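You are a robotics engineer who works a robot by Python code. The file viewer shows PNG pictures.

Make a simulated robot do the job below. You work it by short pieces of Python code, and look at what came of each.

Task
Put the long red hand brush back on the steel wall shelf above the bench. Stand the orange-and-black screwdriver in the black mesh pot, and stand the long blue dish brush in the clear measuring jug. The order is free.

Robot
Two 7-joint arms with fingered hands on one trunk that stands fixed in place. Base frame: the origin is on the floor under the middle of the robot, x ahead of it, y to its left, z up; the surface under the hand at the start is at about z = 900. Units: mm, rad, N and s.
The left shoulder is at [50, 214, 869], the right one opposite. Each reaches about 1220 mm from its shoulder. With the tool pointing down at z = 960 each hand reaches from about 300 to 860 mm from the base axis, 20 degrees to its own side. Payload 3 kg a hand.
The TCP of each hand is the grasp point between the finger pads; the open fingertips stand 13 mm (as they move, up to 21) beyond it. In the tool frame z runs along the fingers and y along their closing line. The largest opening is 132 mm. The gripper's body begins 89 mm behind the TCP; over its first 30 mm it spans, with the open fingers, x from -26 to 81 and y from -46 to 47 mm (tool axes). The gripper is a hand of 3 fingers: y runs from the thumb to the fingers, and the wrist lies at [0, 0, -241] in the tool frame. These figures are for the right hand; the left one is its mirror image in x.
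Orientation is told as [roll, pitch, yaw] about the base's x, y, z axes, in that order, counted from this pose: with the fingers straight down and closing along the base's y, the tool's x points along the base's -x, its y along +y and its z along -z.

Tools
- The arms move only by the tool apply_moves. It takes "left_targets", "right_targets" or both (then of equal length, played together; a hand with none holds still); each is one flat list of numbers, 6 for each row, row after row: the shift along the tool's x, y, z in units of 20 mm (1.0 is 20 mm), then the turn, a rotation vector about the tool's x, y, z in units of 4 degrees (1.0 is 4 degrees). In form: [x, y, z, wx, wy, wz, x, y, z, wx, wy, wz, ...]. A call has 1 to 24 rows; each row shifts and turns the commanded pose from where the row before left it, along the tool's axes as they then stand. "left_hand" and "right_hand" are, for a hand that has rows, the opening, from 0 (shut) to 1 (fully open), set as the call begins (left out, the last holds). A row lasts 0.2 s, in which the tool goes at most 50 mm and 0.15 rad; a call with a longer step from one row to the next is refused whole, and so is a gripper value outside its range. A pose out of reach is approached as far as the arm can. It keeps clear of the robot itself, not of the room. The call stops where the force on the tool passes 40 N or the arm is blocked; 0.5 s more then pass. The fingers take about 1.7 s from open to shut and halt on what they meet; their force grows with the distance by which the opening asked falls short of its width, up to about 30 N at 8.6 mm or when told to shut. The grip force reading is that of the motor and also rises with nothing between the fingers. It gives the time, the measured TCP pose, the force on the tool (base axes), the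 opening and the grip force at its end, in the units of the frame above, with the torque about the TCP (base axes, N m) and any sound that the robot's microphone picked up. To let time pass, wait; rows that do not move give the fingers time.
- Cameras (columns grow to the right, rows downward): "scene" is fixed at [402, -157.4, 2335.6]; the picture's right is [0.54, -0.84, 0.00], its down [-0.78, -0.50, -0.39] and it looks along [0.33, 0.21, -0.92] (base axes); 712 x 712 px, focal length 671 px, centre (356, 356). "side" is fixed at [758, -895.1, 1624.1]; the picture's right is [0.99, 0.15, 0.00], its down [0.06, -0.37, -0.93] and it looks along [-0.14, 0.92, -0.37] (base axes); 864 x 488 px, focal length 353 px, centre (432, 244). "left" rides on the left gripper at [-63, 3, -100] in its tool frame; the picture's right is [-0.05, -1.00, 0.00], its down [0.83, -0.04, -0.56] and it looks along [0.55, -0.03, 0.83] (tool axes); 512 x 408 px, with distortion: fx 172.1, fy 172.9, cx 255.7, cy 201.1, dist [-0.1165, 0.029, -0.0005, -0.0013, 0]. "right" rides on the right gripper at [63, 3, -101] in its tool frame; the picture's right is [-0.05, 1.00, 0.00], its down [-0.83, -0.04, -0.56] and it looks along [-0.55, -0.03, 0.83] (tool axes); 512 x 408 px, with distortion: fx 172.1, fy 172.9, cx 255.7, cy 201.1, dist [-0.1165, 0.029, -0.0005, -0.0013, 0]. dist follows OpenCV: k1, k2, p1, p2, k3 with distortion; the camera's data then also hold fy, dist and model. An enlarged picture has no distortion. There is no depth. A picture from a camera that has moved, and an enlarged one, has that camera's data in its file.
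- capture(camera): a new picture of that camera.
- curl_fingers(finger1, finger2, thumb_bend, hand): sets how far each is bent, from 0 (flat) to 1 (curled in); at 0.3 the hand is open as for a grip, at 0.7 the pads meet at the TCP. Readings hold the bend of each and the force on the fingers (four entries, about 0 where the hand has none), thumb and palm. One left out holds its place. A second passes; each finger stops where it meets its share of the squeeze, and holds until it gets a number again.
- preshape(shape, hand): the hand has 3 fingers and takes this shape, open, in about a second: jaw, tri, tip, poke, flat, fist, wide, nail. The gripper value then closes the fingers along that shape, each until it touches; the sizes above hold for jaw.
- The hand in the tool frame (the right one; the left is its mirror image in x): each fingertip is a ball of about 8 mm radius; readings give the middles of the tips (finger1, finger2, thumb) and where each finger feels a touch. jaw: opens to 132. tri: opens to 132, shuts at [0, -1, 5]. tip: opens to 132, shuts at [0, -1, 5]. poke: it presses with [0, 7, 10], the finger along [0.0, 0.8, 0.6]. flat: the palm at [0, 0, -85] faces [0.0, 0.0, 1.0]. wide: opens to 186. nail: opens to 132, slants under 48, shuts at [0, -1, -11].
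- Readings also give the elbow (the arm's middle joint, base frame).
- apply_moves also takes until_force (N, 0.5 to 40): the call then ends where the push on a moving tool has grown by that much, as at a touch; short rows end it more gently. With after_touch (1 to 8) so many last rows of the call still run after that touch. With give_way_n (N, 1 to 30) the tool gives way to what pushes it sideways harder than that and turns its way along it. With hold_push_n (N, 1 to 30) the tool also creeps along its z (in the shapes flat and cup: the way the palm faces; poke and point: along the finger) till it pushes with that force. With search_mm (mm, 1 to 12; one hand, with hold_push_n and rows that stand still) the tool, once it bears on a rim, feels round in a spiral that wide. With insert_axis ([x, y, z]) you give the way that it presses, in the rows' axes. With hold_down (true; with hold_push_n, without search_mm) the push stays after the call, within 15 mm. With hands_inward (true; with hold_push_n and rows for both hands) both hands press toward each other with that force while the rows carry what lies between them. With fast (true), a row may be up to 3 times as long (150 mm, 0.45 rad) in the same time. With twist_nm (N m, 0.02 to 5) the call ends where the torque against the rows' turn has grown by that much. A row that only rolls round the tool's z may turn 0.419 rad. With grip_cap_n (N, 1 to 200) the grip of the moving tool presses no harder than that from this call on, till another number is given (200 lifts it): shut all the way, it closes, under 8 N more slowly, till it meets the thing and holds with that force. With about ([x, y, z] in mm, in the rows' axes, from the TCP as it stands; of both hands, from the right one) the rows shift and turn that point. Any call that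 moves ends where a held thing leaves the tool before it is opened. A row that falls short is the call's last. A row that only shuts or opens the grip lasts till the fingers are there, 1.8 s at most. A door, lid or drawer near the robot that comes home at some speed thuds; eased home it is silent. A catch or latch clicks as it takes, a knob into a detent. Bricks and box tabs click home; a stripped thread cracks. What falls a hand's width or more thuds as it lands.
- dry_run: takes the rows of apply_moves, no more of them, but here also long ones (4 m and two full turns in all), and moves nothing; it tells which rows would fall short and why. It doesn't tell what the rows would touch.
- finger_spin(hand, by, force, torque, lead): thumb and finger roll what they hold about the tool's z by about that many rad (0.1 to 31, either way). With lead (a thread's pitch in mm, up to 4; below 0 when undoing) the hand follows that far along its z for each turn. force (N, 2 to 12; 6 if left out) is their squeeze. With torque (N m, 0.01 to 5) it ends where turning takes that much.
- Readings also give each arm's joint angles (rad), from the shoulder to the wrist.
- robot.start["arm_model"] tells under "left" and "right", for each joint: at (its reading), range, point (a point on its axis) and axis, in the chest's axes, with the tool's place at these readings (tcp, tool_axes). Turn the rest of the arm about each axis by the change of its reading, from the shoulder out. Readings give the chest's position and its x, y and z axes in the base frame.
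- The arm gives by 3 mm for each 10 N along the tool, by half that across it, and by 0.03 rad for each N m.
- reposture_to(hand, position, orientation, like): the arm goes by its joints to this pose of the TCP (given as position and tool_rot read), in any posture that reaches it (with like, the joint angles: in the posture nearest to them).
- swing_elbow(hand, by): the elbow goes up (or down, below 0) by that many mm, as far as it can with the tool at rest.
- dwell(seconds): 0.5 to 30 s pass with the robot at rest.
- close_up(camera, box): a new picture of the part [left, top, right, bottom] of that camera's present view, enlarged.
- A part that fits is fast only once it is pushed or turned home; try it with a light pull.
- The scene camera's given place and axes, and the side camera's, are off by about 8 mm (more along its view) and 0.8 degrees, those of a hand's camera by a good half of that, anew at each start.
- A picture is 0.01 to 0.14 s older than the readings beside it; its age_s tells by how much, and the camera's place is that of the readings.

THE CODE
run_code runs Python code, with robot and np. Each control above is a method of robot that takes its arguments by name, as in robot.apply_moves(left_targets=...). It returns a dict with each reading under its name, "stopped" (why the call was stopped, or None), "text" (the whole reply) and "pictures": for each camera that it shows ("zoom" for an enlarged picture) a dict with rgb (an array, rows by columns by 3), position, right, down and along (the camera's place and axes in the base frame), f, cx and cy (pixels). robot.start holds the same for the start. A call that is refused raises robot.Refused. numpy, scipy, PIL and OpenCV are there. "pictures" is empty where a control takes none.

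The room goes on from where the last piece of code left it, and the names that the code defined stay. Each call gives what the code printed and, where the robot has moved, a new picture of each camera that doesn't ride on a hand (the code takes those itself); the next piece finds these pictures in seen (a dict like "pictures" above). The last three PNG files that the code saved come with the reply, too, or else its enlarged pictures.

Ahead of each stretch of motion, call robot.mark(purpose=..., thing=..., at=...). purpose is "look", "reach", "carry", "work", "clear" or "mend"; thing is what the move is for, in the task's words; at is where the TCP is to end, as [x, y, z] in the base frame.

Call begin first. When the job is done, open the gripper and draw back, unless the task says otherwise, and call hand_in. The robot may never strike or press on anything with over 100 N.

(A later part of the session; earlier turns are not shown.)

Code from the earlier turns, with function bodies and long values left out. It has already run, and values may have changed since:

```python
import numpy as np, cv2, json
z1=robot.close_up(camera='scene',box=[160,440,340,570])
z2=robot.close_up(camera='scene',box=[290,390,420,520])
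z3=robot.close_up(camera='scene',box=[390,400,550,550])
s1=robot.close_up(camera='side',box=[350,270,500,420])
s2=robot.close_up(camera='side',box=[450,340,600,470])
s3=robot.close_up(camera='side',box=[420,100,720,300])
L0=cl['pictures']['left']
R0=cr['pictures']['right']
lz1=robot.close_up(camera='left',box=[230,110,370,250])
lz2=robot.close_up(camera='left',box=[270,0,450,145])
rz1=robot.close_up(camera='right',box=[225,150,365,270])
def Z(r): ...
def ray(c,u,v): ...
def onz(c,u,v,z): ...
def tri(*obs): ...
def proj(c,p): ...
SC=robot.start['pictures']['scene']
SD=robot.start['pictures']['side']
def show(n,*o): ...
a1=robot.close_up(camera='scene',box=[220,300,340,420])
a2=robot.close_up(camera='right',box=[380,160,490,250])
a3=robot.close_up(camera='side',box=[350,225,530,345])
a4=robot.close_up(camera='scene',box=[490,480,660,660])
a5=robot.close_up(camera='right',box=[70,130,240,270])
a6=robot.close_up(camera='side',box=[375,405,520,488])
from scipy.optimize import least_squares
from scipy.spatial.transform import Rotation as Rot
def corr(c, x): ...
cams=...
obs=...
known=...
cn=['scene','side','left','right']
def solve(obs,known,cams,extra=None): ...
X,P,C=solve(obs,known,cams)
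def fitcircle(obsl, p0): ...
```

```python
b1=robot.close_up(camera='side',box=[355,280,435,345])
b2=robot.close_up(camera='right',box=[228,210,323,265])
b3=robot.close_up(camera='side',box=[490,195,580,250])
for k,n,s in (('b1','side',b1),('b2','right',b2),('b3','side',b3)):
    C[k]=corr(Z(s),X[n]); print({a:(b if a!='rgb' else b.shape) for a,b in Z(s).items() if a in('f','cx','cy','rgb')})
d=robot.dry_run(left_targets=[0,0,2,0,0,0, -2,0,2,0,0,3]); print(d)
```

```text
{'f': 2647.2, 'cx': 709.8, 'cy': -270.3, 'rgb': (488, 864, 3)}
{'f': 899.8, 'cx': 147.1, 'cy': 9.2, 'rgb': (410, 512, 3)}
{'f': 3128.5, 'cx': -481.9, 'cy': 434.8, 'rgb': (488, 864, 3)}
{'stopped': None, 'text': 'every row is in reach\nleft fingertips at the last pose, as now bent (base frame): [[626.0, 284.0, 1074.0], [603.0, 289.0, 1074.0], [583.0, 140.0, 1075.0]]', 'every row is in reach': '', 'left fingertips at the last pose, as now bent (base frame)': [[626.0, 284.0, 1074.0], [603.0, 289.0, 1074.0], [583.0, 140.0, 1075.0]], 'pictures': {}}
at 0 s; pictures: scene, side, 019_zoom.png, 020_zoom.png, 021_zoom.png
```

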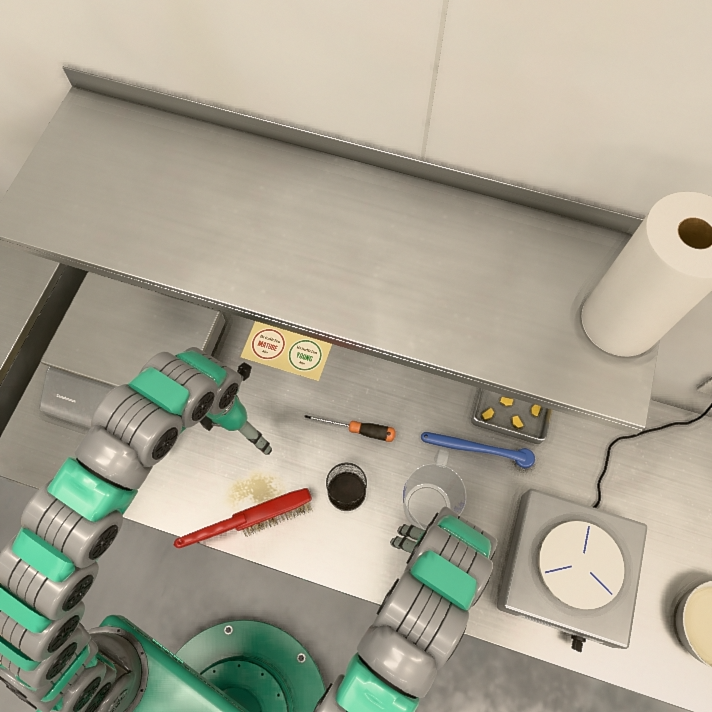

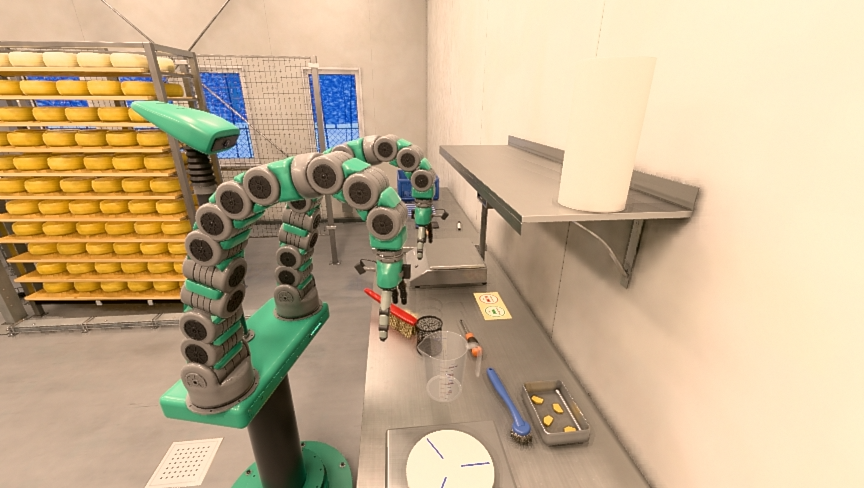

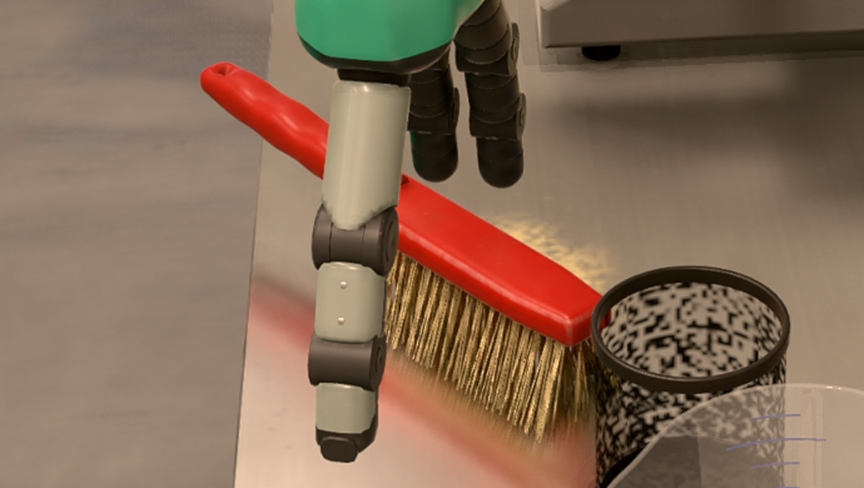

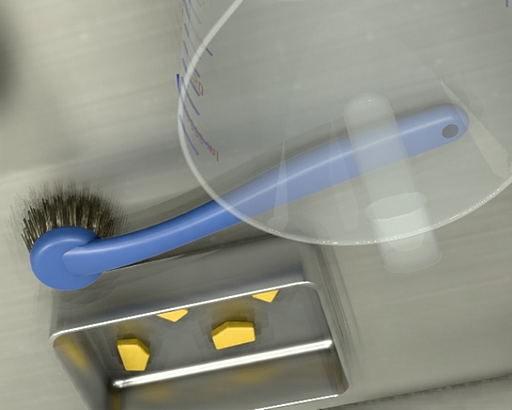

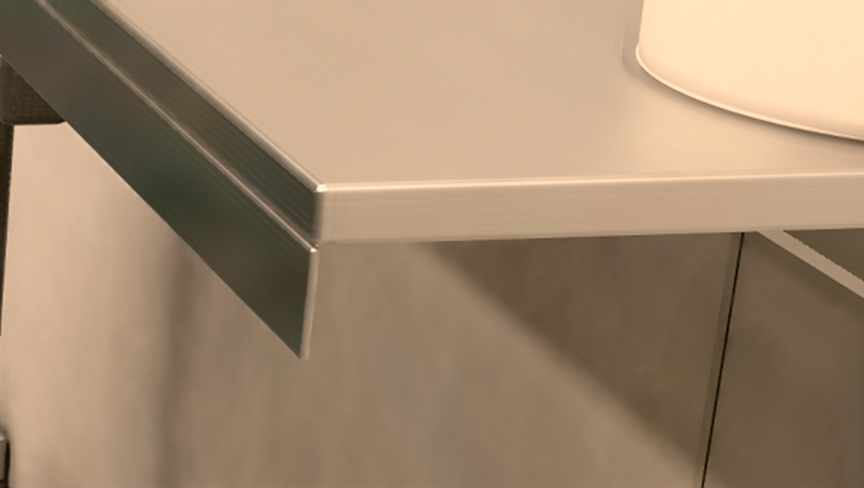

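```python
nW=np.array([0.966,0.259,0]); tW=np.array([0.259,-0.966,0])
def onplane(c,u,v,p0,n):
    o,d=ray(c,u,v); return o+d*((np.array(p0)-o)@n)/(d@n)
# blue brush profile
pa=P['bluehole']; pb=P['bluehead']; ab=(pb-pa)*[1,1,0]; ab/=np.linalg.norm(ab); nb=np.array([-ab[1],ab[0],0]); print('blue dir',np.round(ab,3).tolist())
for cam,pts in (('b2',[(467,120),(420,132),(360,150),(310,168),(270,186),(230,207),(190,226),(150,243),(110,255),(70,261)]),('z3',[(137,187),(200,193),(295,216),(397,234),(440,242),(478,251),(520,259),(556,267),(600,275)])):
    for u,v in pts:
        q=onplane(C[cam],u,v,pa,nb); print(cam,u,v,q,round((q-pa)@ab+10,1))
pa=P['redhole']; pb=(P['redA']+P['redB'])/2; ar=(pb-pa)*[1,1,0]; ar/=np.linalg.norm(ar); nr=np.array([-ar[1],ar[0],0]); print('red dir',np.round(ar,3).tolist())
for cam,pts in (('z1',[(54,516),(80,505),(150,478),(220,450),(290,426),(340,409)]),('lz1',[(97,358),(130,327),(160,298),(190,268),(218,243)]),('b1',[(203,75),(250,103),(290,130),(325,153)])):
    for u,v in pts:
        q=onplane(C[cam],u,v,pa,nr); print(cam,u,v,q,round((q-pa)@ar,1))

def Rx(a): return Rot.from_rotvec([a,0,0]).as_matrix()
def Ry(a): return Rot.from_rotvec([0,a,0]).as_matrix()
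def Rz(a): return Rot.from_rotvec([0,0,a]).as_matrix()
R_DOWN=np.diag([-1.,1,-1])
LL=75.8
def fk(h,q,pts=False):
    s=1 if h=='left' else -1
    p=np.array([50.,213.8*s,954.4]); R=Rz(s*q[0]); out=[p.copy()]
    for Rj,n in ((Ry(q[1]),3),(Rx(-s*q[2]),2),(Ry(q[3]),4)):
        for i in range(n):
            R=R@Rj; p=p+R[:,2]*LL; out.append(p.copy())
    R=R@Rz(-s*q[4]); p=p+R[:,2]*65.4; out.append(p.copy())
    for i in range(3):
        R=R@Ry(q[5]); p=p+R[:,2]*(LL if i<2 else 241.3); out.append(p.copy())
    R=R@Rz(-s*(q[6]-s*np.pi/2))
    return (p,R,np.array(out)) if pts else (p,R)
for h in('left','right'):
    q=robot.start[h+'_joint angles']; p,R,o=fk(h,q,True); print(h,p,np.round(R,3).tolist(),o[8])
```

```text
blue dir [0.326, -0.946, 0.0]
b2 467 120 [799.9 -65.9 907.4] 0.6
b2 420 132 [807.7 -88.7 906.6] 24.6
b2 360 150 [ 818.1 -118.9  907.4] 56.5
b2 310 168 [ 827.1 -144.9  910.3] 84.1
b2 270 186 [ 834.4 -166.3  915.1] 106.7
b2 230 207 [ 841.9 -187.9  922.1] 129.6
b2 190 226 [ 849.3 -209.4  927.7] 152.3
b2 150 243 [ 856.7 -230.9  931.9] 175.0
b2 110 255 [ 864.1 -252.6  932.6] 198.0
b2 70 261 [ 871.9 -275.   929.2] 221.7
z3 137 187 [799.6 -65.2 897.5] -0.2
z3 200 193 [809.3 -93.3 913.2] 29.6
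z3 295 216 [ 824.6 -137.8  912.8] 76.6
z3 397 234 [ 840.3 -183.4  923.7] 124.8
z3 440 242 [ 846.9 -202.4  927.6] 144.9
z3 478 251 [ 852.8 -219.7  927.7] 163.3
z3 520 259 [ 859.2 -238.2  931.1] 182.8
z3 556 267 [ 864.7 -254.3  932.2] 199.8
z3 600 275 [ 871.3 -273.3  936.3] 219.9
red dir [0.81, -0.586, -0.0]
z1 54 516 [328.4 227.9 955.1] -17.0
z1 80 505 [339.8 219.7 957.6] -2.9
z1 150 478 [369.2 198.4 957.8] 33.4
z1 220 450 [399.2 176.7 960.4] 70.4
z1 290 426 [427.9 155.9 953.3] 105.9
z1 340 409 [448.7 140.9 947.8] 131.6
lz1 97 358 [331.8 225.4 965.9] -12.7
lz1 130 327 [367.5 199.7 965.8] 31.3
lz1 160 298 [397.1 178.2 964.7] 67.9
lz1 190 268 [424.6 158.3 962.6] 101.8
lz1 218 243 [448.  141.4 964. ] 130.7
b1 203 75 [327.5 228.5 961.7] -18.0
b1 250 103 [359.6 205.3 961.5] 21.6
b1 290 130 [385.8 186.4 959.5] 53.9
b1 325 153 [408.1 170.3 958.1] 81.4
left [ 558.9  213.4 1159.4] [[-1.0, 0.001, -0.002], [0.001, 1.0, -0.0], [0.002, -0.0, -1.0]] [ 308.9  210.3 1467.4]
right [ 558.8 -213.8 1159.6] [[-1.0, -0.002, -0.001], [-0.002, 1.0, -0.002], [0.001, -0.002, -1.0]] [ 308.8 -213.1 1467.6]
at 0 s; pictures: none, as the robot has not moved
```

```python
from scipy.spatial.transform import Slerp, RotationSpline
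from scipy.interpolate import PchipInterpolator, CubicSpline
QR=np.array(robot.start['arm_model']['left']['range'])
WQ=np.array([1,3,2,4,1,3,1.])
def err6(p,R,p2,R2): return np.r_[(p2-p)/250, Rot.from_matrix(R2@R.T).as_rotvec()]
def jac(h,q):
    p,R=fk(h,q); J=np.zeros((6,7))
    for i in range(7):
        d=np.array(q,float); d[i]+=1e-5; J[:,i]=err6(p,R,*fk(h,d))/1e-5
    return J
def ik(h,q,p2,R2,it=25,W=WQ):
    q=np.array(q,float)
    for k in range(it):
        e=err6(*fk(h,q),p2,R2)
        if np.linalg.norm(e)<1e-4: break
        J=jac(h,q)/W
        free=np.ones(7,bool)
        for _ in range(3):
            Jf=J*free; dq=Jf.T@np.linalg.solve(Jf@Jf.T+1e-3*np.eye(6),e)/W
            bad=((q+dq<QR[:,0])|(q+dq>QR[:,1]))&free
            if not bad.any(): break
            free&=~bad
        q=np.clip(q+dq,QR[:,0],QR[:,1])
    e=err6(*fk(h,q),p2,R2)
    return q,np.linalg.norm(e[:3])*250,np.degrees(np.linalg.norm(e[3:]))
def shelfclear(o,r=58):
    # o: points; box n 700..1000, z 1418..1455, t -460..546
    best=1e9
    for p in o:
        n=p@nW; t=p@tW
        d=np.linalg.norm([max(700-n,0,n-1000),max(1418-p[2],0,p[2]-1455),max(-465-t,0,t-548)])-r
        best=min(best,d)
    return best
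def armpts(h,q):
    p,R,o=fk(h,q,True); o=o[:-1]
    return np.vstack([o,(o[1:]+o[:-1])/2,[p-R[:,2]*180,p-R[:,2]*130]])
def rpy2R(r): return Rot.from_euler('xyz',r).as_matrix()@R_DOWN
def R2rpy(R): return Rot.from_matrix(R@R_DOWN.T).as_euler('xyz')
def pose(h,r=None):
    r=r or LAST
    return np.array(r[h+'_position'],float), rpy2R(r[h+'_tool_rot'])
D=np.radians
def path(wps,vmax=40,wmax=0.13,ease=True):
    # smooth path through waypoints (p,R); returns list of poses, one per row
    ps=np.array([w[0] for w in wps],float); Rs=Rot.from_matrix(np.array([w[1] for w in wps]))
    d=[max(np.linalg.norm(ps[i+1]-ps[i])/vmax,(Rs[i+1]*Rs[i].inv()).magnitude()/wmax,1e-3) for i in range(len(ps)-1)]
    u=np.r_[0,np.cumsum(d)]
    fp=PchipInterpolator(u,ps) if len(ps)>2 else (lambda s: ps[0]+np.outer(s/u[-1],ps[1]-ps[0]))
    rv=(Rs*Rs[0].inv()).as_rotvec()
    fr=PchipInterpolator(u,rv) if len(ps)>2 else (lambda s: np.outer(s/u[-1],rv[1]))
    s=np.linspace(0,u[-1],600); pp=fp(s); rr=Rot.from_rotvec(fr(s))*Rs[0]
    c=np.maximum(np.linalg.norm(np.diff(pp,axis=0),axis=1)/vmax,(rr[1:]*rr[:-1].inv()).magnitude()/wmax); c=np.r_[0,np.cumsum(c+1e-9)]
    T=c[-1]
    if ease and T>2:
        n=int(np.ceil(T+1.4)); w=np.ones(n); w[0]=w[-1]=0.45; 
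        if n>4: w[1]=w[-2]=0.85
    else:
        n=max(1,int(np.ceil(T))); w=np.ones(n)
    ss=np.interp(np.cumsum(w)/w.sum()*T,c,s)
    return [(p,R) for p,R in zip(fp(ss),(Rot.from_rotvec(fr(ss))*Rs[0]).as_matrix())]
def torows(start,poses):
    p,R=start; out=[]
    for p2,R2 in poses:
        out+=list(R.T@(p2-p)/20)+list(Rot.from_matrix(R.T@R2).as_rotvec()/D(4)); p,R=p2,R2
    return [float(x) for x in out]
def sim(h,q,poses,verbose=True,every=3):
    mc=1e9
    for i,(p,R) in enumerate(poses):
        q,ep,er=ik(h,q,p,R); c=shelfclear(armpts(h,q)); mc=min(mc,c)
        if verbose and (i%every==0 or i==len(poses)-1 or ep>1): print(i,p,np.round(q,2).tolist(),'err %.1f %.1f'%(ep,er),'shelf %.0f'%c,'elbow',fk(h,q,True)[2][8])
    print('rows',len(poses),'min shelf clear %.0f'%mc)
    return q
LAST=robot.start
# screwdriver
sd_tip=P['sdtip'].copy(); sd_end=np.array([767,-17.5,917.]); sd_ax=(sd_end-sd_tip)/np.linalg.norm(sd_end-sd_tip)
yaw_sd=np.arctan2(sd_ax[1],sd_ax[0]); print(np.degrees(yaw_sd), sd_tip+sd_ax*165)
Rg=Rz(yaw_sd)@R_DOWN; pg=sd_tip+sd_ax*165; pg[2]=923
S=pose('left'); q=LAST['left_joint angles']
p1=path([S,(np.array([690,85,1040.]),Rz(yaw_sd*0.75)@R_DOWN),(pg+[-6,0,55],Rg),(pg,Rg)])
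q=sim('left',q,p1)
def Rplace(head,th): return Rz(D(head))@Ry(-D(90-th))@R_DOWN   # tool z heading 'head', th below horizontal; tool -x up
for head in (-20,0,15):
    Rp=Rplace(head,30); hd=np.array([np.cos(D(head)),np.sin(D(head)),0])
    tip=np.array([611.6,5.1,905])-hd*30; pp=tip-Rp[:,0]*165
    Ra=Rplace(head,25); pa_=np.array([611.6,5.1,1015])-Ra[:,0]*165
    p2=path([(pg,Rg),(pg+[0,0,60],Rg),(np.array([705,25,1110.]),Rplace((head+np.degrees(yaw_sd))/2,60)),(pa_,Ra),(pp,Rp)])
    print('head',head); q2=sim('left',q,p2,every=4)
```

```text
-70.38840781139292 [753.9  19.2 914.3]
0 [ 564.8  208.4 1153. ] [0.02, 0.11, -0.02, 0.27, 0.03, 0.58, 1.51] err 0.0 0.0 shelf 45 elbow [ 314.3  208.1 1464.1]
3 [ 611.7  165.3 1114.1] [-0.06, 0.15, -0.01, 0.25, 0.02, 0.56, 1.24] err 0.0 0.0 shelf 33 elbow [ 363.2  185.2 1435.4]
6 [ 669.   107.  1060.4] [-0.15, 0.21, -0.02, 0.21, 0.02, 0.55, 0.94] err 0.0 0.0 shelf 23 elbow [ 424.3  148.5 1388.1]
9 [ 732.9   33.6 1003.6] [-0.22, 0.31, -0.03, 0.12, 0.03, 0.58, 0.67] err 0.0 0.0 shelf 49 elbow [ 491.3   98.8 1315. ]
12 [753.9  19.2 923. ] [-0.22, 0.34, -0.03, 0.13, 0.04, 0.53, 0.62] err 0.0 0.0 shelf 103 elbow [ 517.9   86.5 1264.7]
rows 13 min shelf clear 23
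head -20
0 [753.9  19.2 940.3] [-0.22, 0.34, -0.03, 0.12, 0.03, 0.55, 0.62] err 0.0 0.0 shelf 91 elbow [ 515.9   87.2 1271.5]
4 [ 731.8   22.3 1061.9] [-0.21, 0.25, 0.01, 0.17, 0.14, 0.52, 0.74] err 0.0 0.0 shelf 17 elbow [ 453.2  131.8 1363.3]
8 [ 700.6   23.  1120.2] [-0.21, 0.12, 0.06, 0.35, 0.26, 0.3, 0.87] err 0.0 0.0 shelf 78 elbow [ 344.6  186.7 1424.3]
12 [ 686.1   -7.2 1156.1] [-0.32, 0.03, 0.07, 0.49, 0.41, 0.02, 0.96] err 0.0 0.0 shelf 171 elbow [ 264.7  177.  1427.2]
16 [ 662.7  -14.3 1065. ] [-0.4, 0.04, 0.14, 0.58, 0.36, -0.14, 1.01] err 0.0 0.0 shelf 271 elbow [ 285.8  171.7 1380.9]
17 [ 660.9  -12.9 1047.9] [-0.39, 0.05, 0.14, 0.58, 0.34, -0.14, 1.01] err 0.0 0.0 shelf 282 elbow [ 293.4  172.6 1374. ]
rows 18 min shelf clear 17
head 0
0 [753.9  19.2 940.1] [-0.22, 0.34, -0.03, 0.12, 0.03, 0.55, 0.62] err 0.0 0.0 shelf 91 elbow [ 515.9   87.1 1271.5]
4 [ 735.    21.9 1056.5] [-0.22, 0.26, 0.0, 0.16, 0.11, 0.53, 0.78] err 0.0 0.0 shelf 19 elbow [ 458.8  124.  1357.3]
8 [ 706.1   25.  1107.6] [-0.21, 0.14, 0.03, 0.32, 0.2, 0.33, 1.05] err 0.0 0.0 shelf 71 elbow [ 357.8  163.  1420.1]
12 [ 693.8   16.5 1144. ] [-0.25, 0.05, -0.08, 0.45, 0.29, 0.11, 1.4] err 0.0 0.0 shelf 154 elbow [ 262.6  117.8 1432.6]
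16 [ 674.6    5.1 1134.6] [-0.36, 0.03, -0.37, 0.52, 0.57, -0.0, 1.83] err 0.0 0.0 shelf 220 elbow [ 194.7    0.9 1369.2]
19 [ 664.1    5.1 1047.9] [-0.44, 0.06, -0.32, 0.56, 0.56, -0.06, 1.85] err 0.0 0.0 shelf 289 elbow [ 221.4   -4.9 1344. ]
rows 20 min shelf clear 19
head 15
0 [753.9  19.2 940.6] [-0.22, 0.34, -0.03, 0.12, 0.03, 0.55, 0.62] err 0.0 0.0 shelf 90 elbow [ 515.8   87.2 1271.7]
4 [ 736.4   21.7 1055.4] [-0.22, 0.26, 0.0, 0.16, 0.1, 0.53, 0.82] err 0.0 0.0 shelf 20 elbow [ 459.7  121.6 1356. ]
8 [ 709.2   24.8 1101.9] [-0.22, 0.14, 0.01, 0.31, 0.16, 0.34, 1.16] err 0.0 0.0 shelf 71 elbow [ 362.6  150.7 1417.3]
12 [ 694.7   24.7 1138.3] [-0.22, 0.06, -0.15, 0.42, 0.21, 0.16, 1.64] err 0.0 0.0 shelf 149 elbow [ 265.2   89.3 1429. ]
16 [ 682.7   23.6 1163.3] [-0.2, 0.02, -0.52, 0.44, 0.38, 0.12, 2.33] err 0.0 0.0 shelf 191 elbow [ 189.6  -39.1 1340.2]
20 [ 662.3   18.7 1047.9] [-0.35, 0.07, -0.57, 0.5, 0.49, 0.08, 2.43] err 0.0 0.0 shelf 290 elbow [ 193.2  -65.8 1282.6]
rows 21 min shelf clear 20
at 0 s; pictures: none, as the robot has not moved
```

```python
red_c=P['redhole']+ar*85; red_c[2]=960; print(red_c)
def Rside(head,phi,fingers_up=True):
    # tool z heading 'head', phi below horizontal; tool x horizontal
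    z=np.array([np.cos(D(head))*np.cos(D(phi)),np.sin(D(head))*np.cos(D(phi)),-np.sin(D(phi))])
    x=np.array([-np.sin(D(head)),np.cos(D(head)),0])*(1 if fingers_up else -1)
    return np.array([x,np.cross(z,x),z]).T
print(np.round(Rside(54,35),2).tolist())
qs=np.array([-0.39,0.05,0.14,0.58,0.34,-0.14,1.01])
Rp=Rplace(-20,30); pp=np.array([660.9,-12.9,1047.9])
for head,phi in ((54,35),(54,45),(-126,35)):
    print('=====',head,phi)
    Rr=Rside(head,phi,head>0); pr=red_c-Rr[:,2]*8
    if head>0: w=[(pp,Rp),(pp-Rp[:,2]*90,Rp),(pr-Rr[:,2]*80+[0,0,20],Rr),(pr,Rr)]
    else: w=[(pp,Rp),(pp-Rp[:,2]*90,Rp),(np.array([520,150,1100.]),Rz(D(-30))@R_DOWN),(pr-Rr[:,2]*80+[0,0,20],Rr),(pr,Rr)]
    q=sim('left',qs,path(w),every=5)
    for hs,tt in ((15,-150),(15,-250)):
        Rs_=Rside(hs,phi,head>0); ps=nW*770+tW*tt+[0,0,1517]
        Rm=Rside((head+hs)/2,phi,head>0)
        w=[(pr,Rr),(pr+[0,0,80],Rr),(np.array([520,260,1300.]),Rm),(ps-nW*150+[0,0,30],Rs_),(ps+[0,0,25],Rs_),(ps,Rs_)]
        print('shelf',hs,tt); sim('left',q,path(w),every=5)
```

```text
bow [  61.6  -61.2 1289.5]
16 [407.2 162.9 964.6] [-0.95, 0.06, -0.27, 0.65, -0.51, 0.27, 2.33] err 0.0 0.0 shelf 456 elbow [ 120.8  -35.8 1329.2]
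rows 17 min shelf clear 277
shelf 15 -150
0 [407.2 162.9 982.4] [-0.94, 0.04, -0.27, 0.64, -0.51, 0.28, 2.29] err 0.0 0.0 shelf 443 elbow [ 115.   -24.1 1343.1]
5 [ 447.6  196.3 1160.4] [-0.71, -0.07, -0.19, 0.56, -0.65, 0.37, 1.77] err 0.0 0.0 shelf 299 elbow [  78.2   88.  1439.8]
10 [ 525.1  265.6 1326.1] [-0.37, -0.09, 0.0, 0.44, -0.83, 0.37, 1.11] err 0.0 0.0 shelf 168 elbow [  84.6  203.  1497.5]
15 [ 546.4  293.7 1520.5] [-0.49, -0.03, 0.11, 0.2, -0.78, 0.51, 0.37] err 0.0 0.0 shelf 188 elbow [ 119.6  254.8 1538.5]
19 [ 679.5  338.7 1544.8] [0.16, 0.22, -0.01, -0.11, -0.09, 0.66, 0.04] err 6.1 0.4 shelf 113 elbow [ 325.5  254.3 1485.1]
20 [ 705.   344.3 1534.8] [0.17, 0.17, -0.01, -0.0, -0.07, 0.56, 0.06] err 12.6 0.8 shelf 91 elbow [ 301.4  252.5 1500.4]
21 [ 705.   344.3 1517. ] [0.17, 0.18, -0.01, -0.01, -0.07, 0.57, 0.06] err 0.0 0.0 shelf 83 elbow [ 311.8  253.9 1495.2]
rows 22 min shelf clear 83
shelf 15 -250
0 [407.2 162.9 982.2] [-0.94, 0.04, -0.27, 0.64, -0.51, 0.28, 2.29] err 0.0 0.0 shelf 443 elbow [ 115.1  -24.2 1343. ]
5 [ 450.3  189.8 1159.5] [-0.71, -0.06, -0.19, 0.55, -0.64, 0.38, 1.78] err 0.0 0.0 shelf 298 elbow [  81.9   82.8 1439.1]
10 [ 521.7  269.5 1320.7] [-0.36, -0.1, 0.0, 0.45, -0.84, 0.37, 1.12] err 0.0 0.0 shelf 171 elbow [  82.1  204.  1495.9]
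15 [ 527.7  356.6 1496.2] [-0.4, -0.07, 0.15, 0.25, -0.83, 0.48, 0.37] err 0.0 0.0 shelf 177 elbow [  92.7  296.7 1528.1]
20 [ 653.8  436.6 1544.7] [0.4, 0.22, 0.01, -0.11, 0.12, 0.66, -0.05] err 7.6 0.4 shelf 112 elbow [ 306.5  329.  1483.4]
21 [ 679.1  440.9 1534.7] [0.38, 0.16, 0.01, 0.0, 0.09, 0.55, -0.08] err 13.6 0.9 shelf 90 elbow [ 282.8  313.2 1500.9]
22 [ 679.1  440.9 1517. ] [0.38, 0.18, 0.01, -0.02, 0.09, 0.57, -0.07] err 0.0 0.0 shelf 83 elbow [ 297.   319.6 1493.2]
rows 23 min shelf clear 83
===== 54 45
0 [ 647.8   -8.4 1057.8] [-0.39, 0.04, 0.14, 0.59, 0.35, -0.14, 1.01] err 0.0 0.0 shelf 281 elbow [ 277.5  176.4 1382.2]
5 [ 499.    44.8 1087.9] [-0.57, -0.09, -0.23, 0.64, 0.78, 0.04, 1.04] err 0.0 0.0 shelf 327 elbow [  82.6  102.9 1416.1]
10 [ 410.7   78.  1070.4] [-0.75, -0.07, -0.56, 0.57, 0.56, 0.31, 1.34] err 0.0 0.0 shelf 381 elbow [  13.4   -4.4 1349.8]
15 [400.3 156.3 979.2] [-0.86, 0.02, -0.58, 0.64, 0.56, 0.27, 1.31] err 0.0 0.0 shelf 427 elbow [  58.4  -48.1 1286.6]
16 [407.7 163.6 965.7] [-0.84, 0.03, -0.58, 0.64, 0.59, 0.25, 1.3] err 0.0 0.0 shelf 428 elbow [  71.9  -52.  1280.1]
rows 17 min shelf clear 277
shelf 15 -150
0 [407.7 163.6 983.4] [-0.82, 0.01, -0.58, 0.63, 0.56, 0.27, 1.28] err 0.0 0.0 shelf 417 elbow [  66.4  -45.9 1289.8]
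5 [ 448.   196.9 1161.1] [-0.32, -0.09, -0.49, 0.51, 0.3, 0.35, 0.94] err 0.0 0.0 shelf 278 elbow [  66.3   10.5 1391.4]
10 [ 525.2  265.7 1326.7] [0.17, -0.08, -0.21, 0.38, 0.1, 0.38, 0.45] err 0.0 0.0 shelf 154 elbow [ 110.3  110.9 1493.1]
15 [ 546.4  293.7 1520.8] [0.23, 0.06, -0.05, 0.07, 0.01, 0.63, 0.12] err 0.0 0.0 shelf 187 elbow [ 179.5  213.  1543.1]
16 [ 565.3  308.2 1547. ] [0.1, 0.08, 0.0, 0.04, -0.13, 0.63, 0.07] err 8.6 3.0 shelf 185 elbow [ 195.4  228.4 1540.6]
17 [ 602.9  320.  1546.6] [-0.24, 0.13, 0.14, 0.05, -0.46, 0.63, 0.04] err 137.8 10.7 shelf 41 elbow [ 278.4  255.8 1504.2]
18 [ 641.2  329.7 1546. ] [0.6, 0.16, -0.19, 0.06, 0.36, 0.63, 0.09] err 226.0 19.4 shelf -40 elbow [ 337.7  257.3 1468.4]
19 [ 679.6  338.7 1544.8] [0.23, 0.18, -0.02, -0.05, -0.01, 0.63, 0.06] err 26.0 6.9 shelf 99 elbow [ 305.7  257.6 1497.7]
20 [ 705.   344.3 1534.8] [-0.01, 0.16, -0.06, -0.0, -0.42, 0.67, 0.15] err 110.3 14.6 shelf 101 elbow [ 290.5  170.5 1504.5]
21 [ 705.   344.3 1517. ] [0.27, 0.16, -0.05, -0.01, 0.01, 0.68, 0.09] err 90.5 5.8 shelf 86 elbow [ 287.7  244.2 1507. ]
rows 22 min shelf clear -40
shelf 15 -250
0 [407.7 163.6 983.3] [-0.82, 0.02, -0.58, 0.63, 0.56, 0.27, 1.28] err 0.0 0.0 shelf 418 elbow [  66.4  -45.9 1289.8]
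5 [ 450.7  190.4 1160.2] [-0.32, -0.09, -0.49, 0.5, 0.31, 0.35, 0.96] err 0.0 0.0 shelf 278 elbow [  68.8    7.1 1390.1]
10 [ 521.8  269.8 1321.4] [0.16, -0.08, -0.21, 0.38, 0.1, 0.38, 0.46] err 0.0 0.0 shelf 156 elbow [ 107.7  111.2 1491.6]
15 [ 527.8  356.8 1496.6] [0.29, 0.02, -0.01, 0.15, -0.02, 0.57, 0.04] err 0.0 0.0 shelf 174 elbow [ 145.6  236.  1544.5]
17 [ 540.3  407.6 1547. ] [0.51, 0.1, -0.0, 0.02, 0.2, 0.65, -0.09] err 7.5 2.5 shelf 184 elbow [ 191.1  289.8 1537.4]
18 [ 577.3  420.3 1546.6] [0.83, 0.14, -0.13, 0.02, 0.51, 0.65, -0.05] err 124.1 10.0 shelf 53 elbow [ 264.6  317.9 1503.1]
19 [ 615.4  429.1 1545.9] [0.13, 0.16, 0.15, 0.04, -0.15, 0.65, -0.13] err 190.9 17.8 shelf -15 elbow [ 297.7  345.2 1479.2]
20 [ 653.9  436.6 1544.7] [-0.18, 0.09, 0.18, 0.14, -0.39, 0.6, -0.45] err 220.6 33.5 shelf 19 elbow [ 255.   295.  1499.9]
21 [ 679.1  440.9 1534.6] [0.08, 0.16, -0.01, -0.02, -0.39, 0.67, 0.0] err 99.7 14.3 shelf 98 elbow [ 293.8  223.6 1505.6]
22 [ 679.1  440.9 1517. ] [0.08, 0.17, -0.01, -0.02, -0.39, 0.67, 0.01] err 91.0 14.7 shelf 87 elbow [ 301.3  224.2 1502. ]
rows 23 min shelf clear -15
===== -126 35
0 [ 646.8   -8.9 1057.1] [-0.39, 0.03, 0.14, 0.59, 0.35, -0.14, 1.01] err 0.0 0.0 shelf 282 elbow [ 277.2  175.9 1382. ]
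5 [ 552.6   68.9 1097.8] [-0.22, -0.05, -0.06, 0.56, 0.52, 0.13, 0.99] err 0.0 0.0 shelf 249 elbow [ 166.8  162.3 1444.7]
10 [ 528.4  134.9 1099.9] [-0.01, 0.05, -0.13, 0.38, 0.26, 0.46, 1.08] err 0.0 0.0 shelf 136 elbow [ 258.9  144.8 1457.6]
15 [ 490.6  199.3 1080.2] [0.18, 0.13, 0.03, 0.32, 0.27, 0.61, 0.82] err 0.0 0.0 shelf 54 elbow [ 345.1  285.8 1425.1]
20 [433.5 205.1 998.3] [0.27, 0.19, 0.13, 0.38, 0.3, 0.62, 0.58] err 0.0 0.0 shelf 126 elbow [ 389.5  380.2 1335.1]
22 [414.9 173.5 964.6] [0.24, 0.19, 0.13, 0.42, 0.31, 0.56, 0.56] err 0.0 0.0 shelf 159 elbow [ 391.6  366.3 1322. ]
rows 23 min shelf clear 54
shelf 15 -150
0 [414.9 173.5 982.4] [0.24, 0.18, 0.13, 0.42, 0.31, 0.58, 0.58] err 0.0 0.0 shelf 148 elbow [ 384.2  364.4 1333.2]
5 [ 445.7  197.8 1155.2] [0.35, 0.11, 0.14, 0.35, 0.48, 0.67, 0.97] err 0.0 0.0 shelf 83 elbow [ 292.4  384.9 1418.7]
10 [ 502.1  243.8 1252.4] [0.52, 0.05, 0.14, 0.36, 0.67, 0.58, 1.41] err 0.0 0.0 shelf 108 elbow [ 194.3  384.1 1461.4]
15 [ 530.5  272.3 1373.4] [0.63, -0.03, 0.04, 0.35, 0.81, 0.49, 1.96] err 0.0 0.0 shelf 128 elbow [ 115.4  291.8 1509.3]
20 [ 541.9  288.5 1502. ] [0.79, -0.05, -0.12, 0.24, 0.79, 0.49, 2.73] err 0.0 0.0 shelf 181 elbow [ 119.4  178.6 1533.5]
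24 [ 641.2  329.3 1546. ] [2.14, -0.11, -0.25, 0.07, 1.99, 0.56, 3.0] err 8.2 2.3 shelf 131 elbow [ 254.8  192.7 1505.7]
25 [ 679.6  338.5 1544.7] [2.14, -0.11, -0.28, 0.07, 2.02, 0.53, 3.0] err 17.3 4.7 shelf 104 elbow [ 272.5  199.5 1494.7]
26 [ 705.   344.3 1534.8] [2.14, -0.12, -0.3, 0.06, 2.04, 0.51, 3.0] err 20.8 5.6 shelf 81 elbow [ 286.3  203.2 1485.1]
27 [ 705.   344.3 1517. ] [2.14, -0.12, -0.31, 0.06, 2.04, 0.51, 3.0] err 14.9 4.0 shelf 70 elbow [ 291.4  202.8 1481.4]
rows 28 min shelf clear 70
shelf 15 -250
0 [414.9 173.5 982.4] [0.24, 0.18, 0.13, 0.42, 0.31, 0.58, 0.58] err 0.0 0.0 shelf 148 elbow [ 384.2  364.4 1333.3]
5 [ 449.1  193.4 1155.6] [0.34, 0.11, 0.14, 0.35, 0.49, 0.67, 0.97] err 0.0 0.0 shelf 82 elbow [ 294.6  382.5 1418.5]
10 [ 506.6  238.1 1253.1] [0.51, 0.05, 0.13, 0.36, 0.68, 0.58, 1.42] err 0.0 0.0 shelf 106 elbow [ 196.8  380.6 1461.9]
15 [ 524.3  292.4 1374.8] [0.66, -0.02, 0.06, 0.35, 0.79, 0.5, 1.95] err 0.0 0.0 shelf 129 elbow [ 112.1  303.4 1508.9]
20 [ 527.8  357.9 1503.9] [0.86, -0.03, -0.07, 0.23, 0.75, 0.5, 2.64] err 0.0 0.0 shelf 178 elbow [ 117.   224.  1537.8]
25 [ 653.3  436.3 1544.7] [0.18, 0.21, 0.07, -0.11, -0.06, 0.65, 3.0] err 9.9 1.2 shelf 111 elbow [ 310.   309.5 1484.7]
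26 [ 679.1  440.9 1534.9] [0.11, 0.16, 0.09, -0.01, -0.14, 0.56, 3.0] err 13.5 1.9 shelf 88 elbow [ 288.5  303.6 1498. ]
27 [ 679.1  440.9 1517. ] [0.11, 0.21, 0.1, -0.08, -0.12, 0.62, 3.0] err 0.1 0.0 shelf 83 elbow [ 322.9  309.  1477.9]
rows 28 min shelf clear 82
at 0 s; pictures: none, as the robot has not moved
```

```python
def dry(h,wps,start=None):
    r=robot.dry_run(**{h+'_targets':torows(start or pose(h),wps)}); print(r['text']); return r
hd=np.array([np.cos(D(-20)),np.sin(D(-20)),0])
Ra=Rplace(-20,25); pa_=np.array([611.6,5.1,1015])-Ra[:,0]*165
base=[(np.array([660,110,1030.]),Rz(yaw_sd*0.7)@R_DOWN),(pg+[-6,0,45],Rg),(pg,Rg),(pg+[-5,0,45],Rg),(np.array([700,15,1090.]),Rplace(-45,58)),(pa_,Ra),(pp,Rp),(pp-Rp[:,2]*90,Rp)]
for phi in (38,34,30):
    Rr=Rside(54,phi); pr=red_c-Rr[:,2]*8
    Rs_=Rside(15,32); ps=nW*762+tW*-150+[0,0,1520]
    w=base+[(pr-Rr[:,2]*60+[0,0,10],Rr),(pr,Rr),(pr+[0,0,80],Rr),(np.array([520,260,1300.]),Rside(35,32)),(ps-nW*150+[0,0,35],Rside(15,28)),(ps+[0,0,25],Rside(15,30)),(ps,Rs_)]
    print('phi',phi); dry('left',w)
rng=np.random.default_rng(0)
def manifold(h,p,R,n=40):
    out=[]
    for i in range(n):
        q0=rng.uniform(QR[:,0]*0.6,QR[:,1]*0.8); q0[3]=abs(q0[3])
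        q,ep,er=ik(h,q0,p,R,it=40)
        if ep<0.5 and er<0.3: out.append(q)
    out.sort(key=lambda q:fk(h,q,True)[2][8][1])
    for q in out: print(np.round(q,2).tolist(),fk(h,q,True)[2][8])
Rr=Rside(54,35); manifold('left',red_c-Rr[:,2]*8,Rr)
```

```text
phi 38
left hand would fall short: row 9 (row 9: the arm would meet the robot's body; short by 102.0 mm and 0.506 rad; another posture of the arm reaches the last pose)
left fingertips at the last pose, as now bent (base frame): [[744.0, 341.0, 1581.0], [738.0, 364.0, 1581.0], [664.0, 332.0, 1455.0]]
phi 34
left hand would fall short: row 9 (row 9: the arm would meet the robot's body; short by 119.0 mm and 0.628 rad; another posture of the arm reaches the last pose)
left fingertips at the last pose, as now bent (base frame): [[744.0, 341.0, 1581.0], [738.0, 364.0, 1581.0], [664.0, 332.0, 1455.0]]
phi 30
left hand would fall short: row 14, 15 (row 14: joint 7 at its end (1 is at the shoulder); short by 54.0 mm and 0.0 rad; another posture of the arm reaches the last pose)
left fingertips at the last pose, as now bent (base frame): [[744.0, 341.0, 1581.0], [738.0, 364.0, 1581.0], [664.0, 332.0, 1455.0]]
[-0.95, 0.06, -0.25, 0.64, -0.57, 0.27, 2.38] [ 127.  -31. 1334.]
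[-0.92, 0.03, 0.37, 0.64, -1.46, 0.58, 2.81] [ 271.7  116.  1335.7]
at 0 s; pictures: scene, side
```

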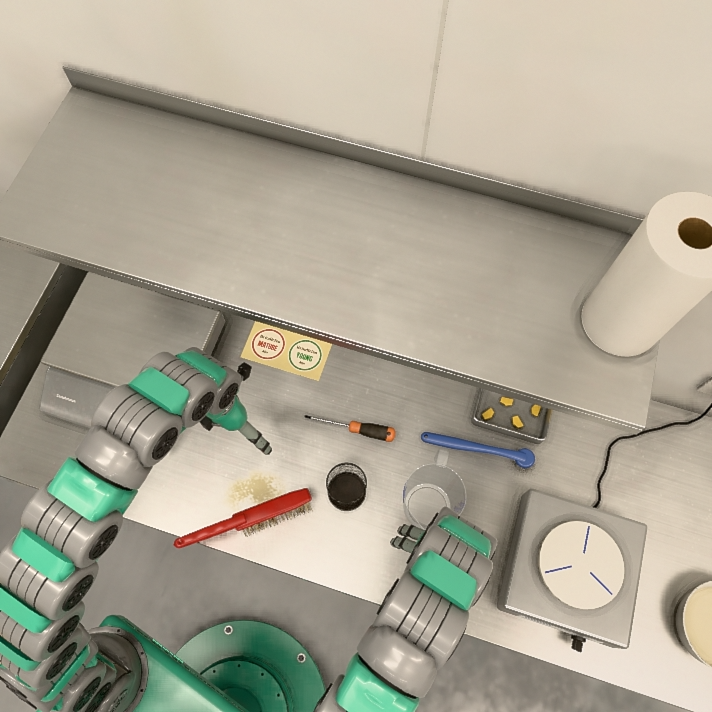

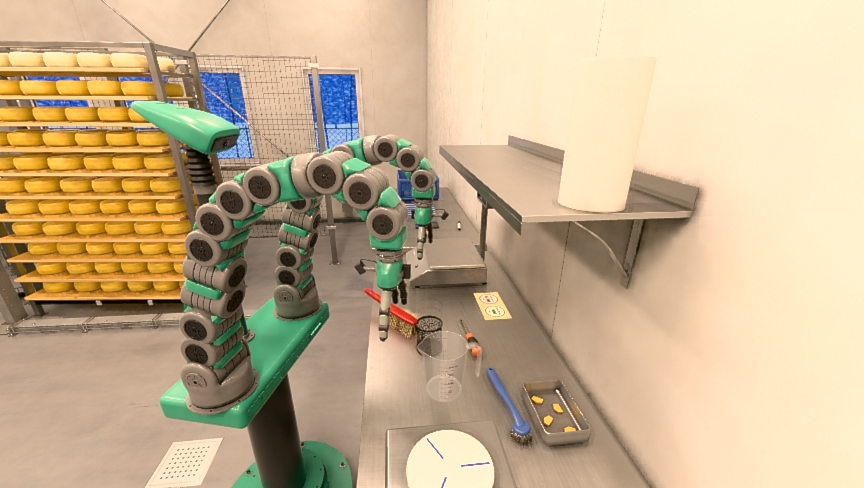

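```python
def ik(h,q,p2,R2,it=40,W=WQ,mg=0.0):
    q=np.array(q,float); lo=QR[:,0]+mg/WQ; hi=QR[:,1]-mg/WQ
    for k in range(it):
        e=err6(*fk(h,q),p2,R2)
        if np.linalg.norm(e)<2e-4: break
        J=jac(h,q)/W
        free=np.ones(7,bool)
        for _ in range(3):
            Jf=J*free; dq=Jf.T@np.linalg.solve(Jf@Jf.T+(1e-4+0.3*e@e)*np.eye(6),e)
            dq*=min(1,0.2/max(np.abs(dq).max(),1e-9)); dq/=W
            bad=(((q<=lo+1e-6)&(dq<0))|((q>=hi-1e-6)&(dq>0)))&free
            if not bad.any(): break
            free&=~bad
        q=np.clip(q+dq,lo,hi)
    e=err6(*fk(h,q),p2,R2)
    return q,np.linalg.norm(e[:3])*250,np.degrees(np.linalg.norm(e[3:]))
S=pose('left'); q0=LAST['left_joint angles']
phi=34
for up in (False,True):
  for hs,tt in ((5,-130),(-5,-120),(-15,-100)):
    Rr=Rside(-126,phi,up); pr=red_c-Rr[:,2]*8
    Rs_=Rside(hs,32,up); ps=nW*755+tW*tt+[0,0,1520]
    pre=[(np.array([500,215,1080.]),Rside(-126,60,up))] if not up else [(np.array([530,214,1130.]),Rz(D(-100))@R_DOWN),(np.array([490,215,1060.]),Rz(D(-190))@R_DOWN)]
    w=pre+[(pr-Rr[:,2]*50+[0,0,10],Rr),(pr,Rr),(pr+[0,0,60],Rside(-120,phi,up)),(np.array([470,190,1200.]),Rside(-65,phi,up)),(np.array([540,230,1420.]),Rside(hs-10,30,up)),(ps-nW*130+[0,0,35],Rside(hs,28,up)),(ps+[0,0,25],Rside(hs,30,up)),(ps,Rs_)]
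    print('=== up',up,hs,tt); dry('left',w)
    q=q0; prev=S
    for wp in w:
        for p_,R_ in path([prev,wp],ease=False): q,ep,er=ik('left',q,p_,R_,mg=0.03)
        prev=wp; print('   ',np.round(q,2).tolist(),'%.0f %.1f'%(ep,er),'%.0f'%shelfclear(armpts('left',q)))
```

```text
=== up False 5 -130
left hand would fall short: row 8, 9 (row 8: joint 7 at its end (1 is at the shoulder); short by 43.0 mm and 0.017 rad; another posture of the arm reaches the last pose)
left fingertips at the last pose, as now bent (base frame): [[661.0, 329.0, 1456.0], [663.0, 305.0, 1456.0], [740.0, 324.0, 1582.0]]
    [0.05, 0.14, 0.16, 0.31, 0.09, 0.62, 0.83] 0 0.0 46
    [0.14, 0.19, 0.26, 0.36, 0.14, 0.63, 0.68] 0 0.0 128
    [0.13, 0.18, 0.27, 0.41, 0.12, 0.56, 0.67] 0 0.0 167
    [0.17, 0.14, 0.27, 0.41, 0.18, 0.58, 0.79] 0 0.0 144
    [0.45, -0.02, 0.24, 0.48, 0.52, 0.44, 1.45] 0 0.0 188
    [0.48, -0.12, -0.11, 0.39, 0.8, 0.34, 2.51] 0 0.0 169
    [0.71, -0.03, -0.11, 0.2, 0.69, 0.46, 2.88] 0 0.0 189
    [0.75, 0.1, -0.15, 0.08, 0.67, 0.46, 2.97] 15 2.8 91
    [0.85, 0.09, -0.19, 0.09, 0.78, 0.47, 2.97] 15 1.8 72
=== up False -5 -120
every row is in reach
left fingertips at the last pose, as now bent (base frame): [[666.0, 326.0, 1456.0], [664.0, 302.0, 1456.0], [743.0, 307.0, 1582.0]]
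    [0.05, 0.14, 0.16, 0.31, 0.09, 0.62, 0.83] 0 0.0 46
    [0.14, 0.19, 0.26, 0.36, 0.14, 0.63, 0.68] 0 0.0 128
    [0.13, 0.18, 0.27, 0.41, 0.12, 0.56, 0.67] 0 0.0 167
    [0.17, 0.14, 0.27, 0.41, 0.18, 0.58, 0.79] 0 0.0 144
    [0.45, -0.02, 0.24, 0.48, 0.52, 0.44, 1.45] 0 0.0 188
    [0.47, -0.1, -0.03, 0.39, 0.77, 0.36, 2.35] 0 0.0 160
    [0.63, -0.01, -0.06, 0.19, 0.7, 0.47, 2.74] 0 0.0 186
    [0.52, 0.17, -0.06, -0.0, 0.53, 0.54, 2.97] 0 0.0 105
    [0.59, 0.13, -0.08, 0.05, 0.6, 0.51, 2.91] 0 0.0 84
=== up False -15 -100
left hand would fall short: row 8 (row 8: the arm can't take that pose from this posture; short by 14.0 mm and 0.0 rad; another posture of the arm reaches the last pose)
left fingertips at the last pose, as now bent (base frame): [[674.0, 312.0, 1456.0], [668.0, 289.0, 1456.0], [747.0, 280.0, 1582.0]]
    [0.05, 0.14, 0.16, 0.31, 0.09, 0.62, 0.83] 0 0.0 46
    [0.14, 0.19, 0.26, 0.36, 0.14, 0.63, 0.68] 0 0.0 128
    [0.13, 0.18, 0.27, 0.41, 0.12, 0.56, 0.67] 0 0.0 167
    [0.17, 0.14, 0.27, 0.41, 0.18, 0.58, 0.79] 0 0.0 144
    [0.45, -0.02, 0.24, 0.48, 0.52, 0.44, 1.45] 0 0.0 188
    [0.46, -0.07, 0.04, 0.37, 0.74, 0.4, 2.21] 0 0.0 149
    [0.55, 0.01, -0.02, 0.18, 0.72, 0.49, 2.64] 0 0.0 179
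    [0.31, 0.22, 0.04, -0.09, 0.5, 0.62, 2.89] 5 0.4 99
    [0.33, 0.26, 0.04, -0.15, 0.55, 0.66, 2.97] 0 0.0 82
=== up True 5 -130
every row is in reach
left fingertips at the last pose, as now bent (base frame): [[742.0, 312.0, 1581.0], [740.0, 336.0, 1581.0], [661.0, 317.0, 1455.0]]
    [-0.17, 0.07, 0.11, 0.33, -0.22, 0.54, -0.07] 0 0.0 83
    [-0.29, 0.02, 0.28, 0.41, -0.57, 0.48, -1.41] 0 0.0 145
    [-0.2, 0.15, 0.54, 0.3, -0.24, 0.66, -2.27] 0 0.0 146
    [-0.19, 0.14, 0.59, 0.36, -0.34, 0.6, -2.2] 0 0.0 190
    [-0.14, 0.1, 0.58, 0.36, -0.28, 0.61, -2.06] 0 0.0 167
    [0.16, -0.06, 0.53, 0.45, -0.13, 0.41, -1.25] 0 0.0 188
    [0.08, -0.11, 0.04, 0.39, 0.11, 0.29, -0.22] 0 0.0 169
    [0.18, -0.01, 0.01, 0.2, 0.08, 0.43, -0.08] 0 0.0 189
    [0.19, 0.14, 0.01, 0.04, 0.09, 0.51, -0.08] 0 0.0 107
    [0.19, 0.12, 0.01, 0.08, 0.08, 0.48, -0.09] 0 0.0 86
=== up True -5 -120
every row is in reach
left fingertips at the last pose, as now bent (base frame): [[742.0, 295.0, 1581.0], [744.0, 319.0, 1581.0], [664.0, 314.0, 1455.0]]
    [-0.17, 0.07, 0.11, 0.33, -0.22, 0.54, -0.07] 0 0.0 83
    [-0.29, 0.02, 0.28, 0.41, -0.57, 0.48, -1.41] 0 0.0 145
    [-0.2, 0.15, 0.54, 0.3, -0.24, 0.66, -2.27] 0 0.0 146
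    [-0.19, 0.14, 0.59, 0.36, -0.34, 0.6, -2.2] 0 0.0 190
    [-0.14, 0.1, 0.58, 0.36, -0.28, 0.61, -2.06] 0 0.0 167
    [0.16, -0.06, 0.53, 0.45, -0.13, 0.41, -1.25] 0 0.0 188
    [0.06, -0.1, 0.14, 0.38, 0.08, 0.31, -0.39] 0 0.0 160
    [0.09, -0.0, 0.07, 0.19, 0.09, 0.45, -0.23] 0 0.0 186
    [0.12, 0.16, 0.07, -0.0, 0.17, 0.55, -0.23] 0 0.0 105
    [0.08, 0.13, 0.08, 0.06, 0.11, 0.51, -0.26] 0 0.0 84
=== up True -15 -100
left hand would fall short: row 9 (row 9: the arm can't take that pose from this posture; short by 11.0 mm and 0.0 rad; another posture of the arm reaches the last pose)
left fingertips at the last pose, as now bent (base frame): [[744.0, 268.0, 1581.0], [750.0, 291.0, 1581.0], [670.0, 301.0, 1455.0]]
    [-0.17, 0.07, 0.11, 0.33, -0.22, 0.54, -0.07] 0 0.0 83
    [-0.29, 0.02, 0.28, 0.41, -0.57, 0.48, -1.41] 0 0.0 145
    [-0.2, 0.15, 0.54, 0.3, -0.24, 0.66, -2.27] 0 0.0 146
    [-0.19, 0.14, 0.59, 0.36, -0.34, 0.6, -2.2] 0 0.0 190
    [-0.14, 0.1, 0.58, 0.36, -0.28, 0.61, -2.06] 0 0.0 167
    [0.16, -0.06, 0.53, 0.45, -0.13, 0.41, -1.25] 0 0.0 188
    [0.02, -0.08, 0.22, 0.35, 0.07, 0.35, -0.56] 0 0.0 149
    [-0.0, 0.01, 0.12, 0.17, 0.11, 0.47, -0.36] 0 0.0 179
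    [0.31, 0.23, 0.04, -0.1, 0.51, 0.62, -0.23] 6 0.4 99
    [0.33, 0.26, 0.04, -0.15, 0.55, 0.66, -0.18] 0 0.0 82
at 0 s; pictures: scene, side
```

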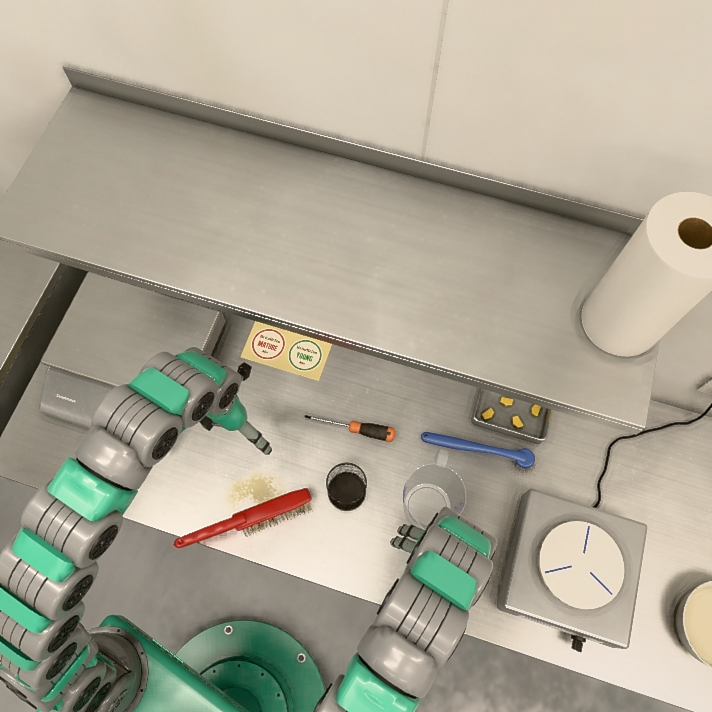

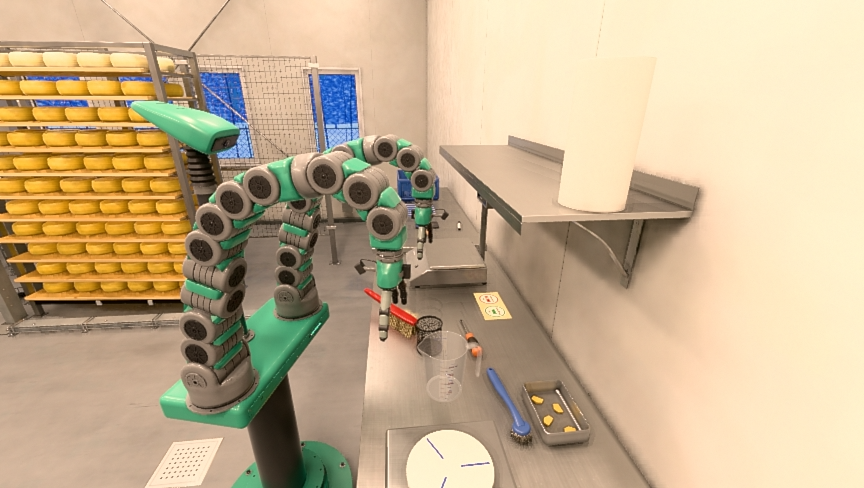

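```python
print('scale',onz(C['a3'],340,256,898),onz(C['a3'],612,243,898),onz(C['L0'],180,168,898))
import io,contextlib
def quiet_dry(h,w,start=None):
    return robot.dry_run(**{h+'_targets':torows(start or pose(h),w)})['text'].split('\n')[0]
def pitchhead(R,a):  # raise the brush head (at tool -x) by a degrees
    ax=np.cross(-R[:,0],[0,0,1]); ax/=np.linalg.norm(ax)
    return Rot.from_rotvec(ax*D(a)).as_matrix()@R
for phi in (31,28):
  for hs,tt,nn in ((0,-140,770),(-5,-130,770),(-5,-180,765),(-10,-130,765),(0,-200,765)):
    Rr=Rside(-126,phi,False); pr=red_c-Rr[:,2]*8
    Rs_=Rside(hs,phi-1,False); ps=nW*nn+tW*tt+[0,0,1519]
    w=[(np.array([500,215,1080.]),Rside(-126,60,False)),(pr-Rr[:,2]*45+[0,0,10],Rside(-126,phi+3,False)),(pr,Rr),(pr+[0,0,60],Rside(-120,phi,False)),(np.array([470,190,1200.]),Rside(-65,phi,False)),(np.array([540,230,1420.]),Rside(hs-10,phi-2,False)),(ps-nW*130+[0,0,35],pitchhead(Rside(hs,phi-5,False),3)),(ps+[0,0,25],pitchhead(Rside(hs,phi-3,False),3)),(ps,Rs_),(ps-[0,0,8],Rs_),(ps-Rs_[:,2]*60,Rs_)]
    q=q0; prev=S; qq=[]
    for wp in w[:9]:
        for p_,R_ in path([prev,wp],ease=False): q,ep,er=ik('left',q,p_,R_,mg=0.03)
        prev=wp; qq.append((np.round(q,2).tolist(),round(ep)))
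    print(phi,hs,tt,nn,quiet_dry('left',w),qq[2],qq[8])
```

```text
scale [500.6 387.7 898. ] [778.8 458.9 898. ] [459.  380.9 898. ]
31 0 -140 770 every row is in reach ([0.13, 0.2, 0.28, 0.41, 0.13, 0.58, 0.66], 0) ([0.72, 0.12, -0.13, 0.07, 0.66, 0.48, 2.94], 0)
31 -5 -130 770 every row is in reach ([0.13, 0.2, 0.28, 0.41, 0.13, 0.58, 0.66], 0) ([0.66, 0.13, -0.1, 0.06, 0.68, 0.49, 2.88], 0)
31 -5 -180 765 every row is in reach ([0.13, 0.2, 0.28, 0.41, 0.13, 0.58, 0.66], 0) ([0.68, 0.13, -0.07, 0.07, 0.67, 0.5, 2.79], 0)
31 -10 -130 765 every row is in reach ([0.13, 0.2, 0.28, 0.41, 0.13, 0.58, 0.66], 0) ([0.62, 0.14, -0.07, 0.06, 0.69, 0.5, 2.8], 0)
31 0 -200 765 every row is in reach ([0.13, 0.2, 0.28, 0.41, 0.13, 0.58, 0.66], 0) ([0.73, 0.12, -0.08, 0.08, 0.66, 0.48, 2.84], 0)
28 0 -140 770 every row is in reach ([0.13, 0.21, 0.28, 0.4, 0.15, 0.59, 0.64], 0) ([0.71, 0.09, -0.14, 0.12, 0.72, 0.43, 2.86], 0)
28 -5 -130 770 every row is in reach ([0.13, 0.21, 0.28, 0.4, 0.15, 0.59, 0.64], 0) ([0.66, 0.1, -0.11, 0.12, 0.72, 0.44, 2.79], 0)
28 -5 -180 765 every row is in reach ([0.13, 0.21, 0.28, 0.4, 0.15, 0.59, 0.64], 0) ([0.68, 0.11, -0.07, 0.12, 0.72, 0.45, 2.71], 0)
28 -10 -130 765 every row is in reach ([0.13, 0.21, 0.28, 0.4, 0.15, 0.59, 0.64], 0) ([0.62, 0.11, -0.07, 0.11, 0.74, 0.46, 2.71], 0)
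28 0 -200 765 every row is in reach ([0.13, 0.21, 0.28, 0.4, 0.15, 0.59, 0.64], 0) ([0.73, 0.1, -0.09, 0.13, 0.7, 0.44, 2.76], 0)
at 0 s; pictures: scene, side
```

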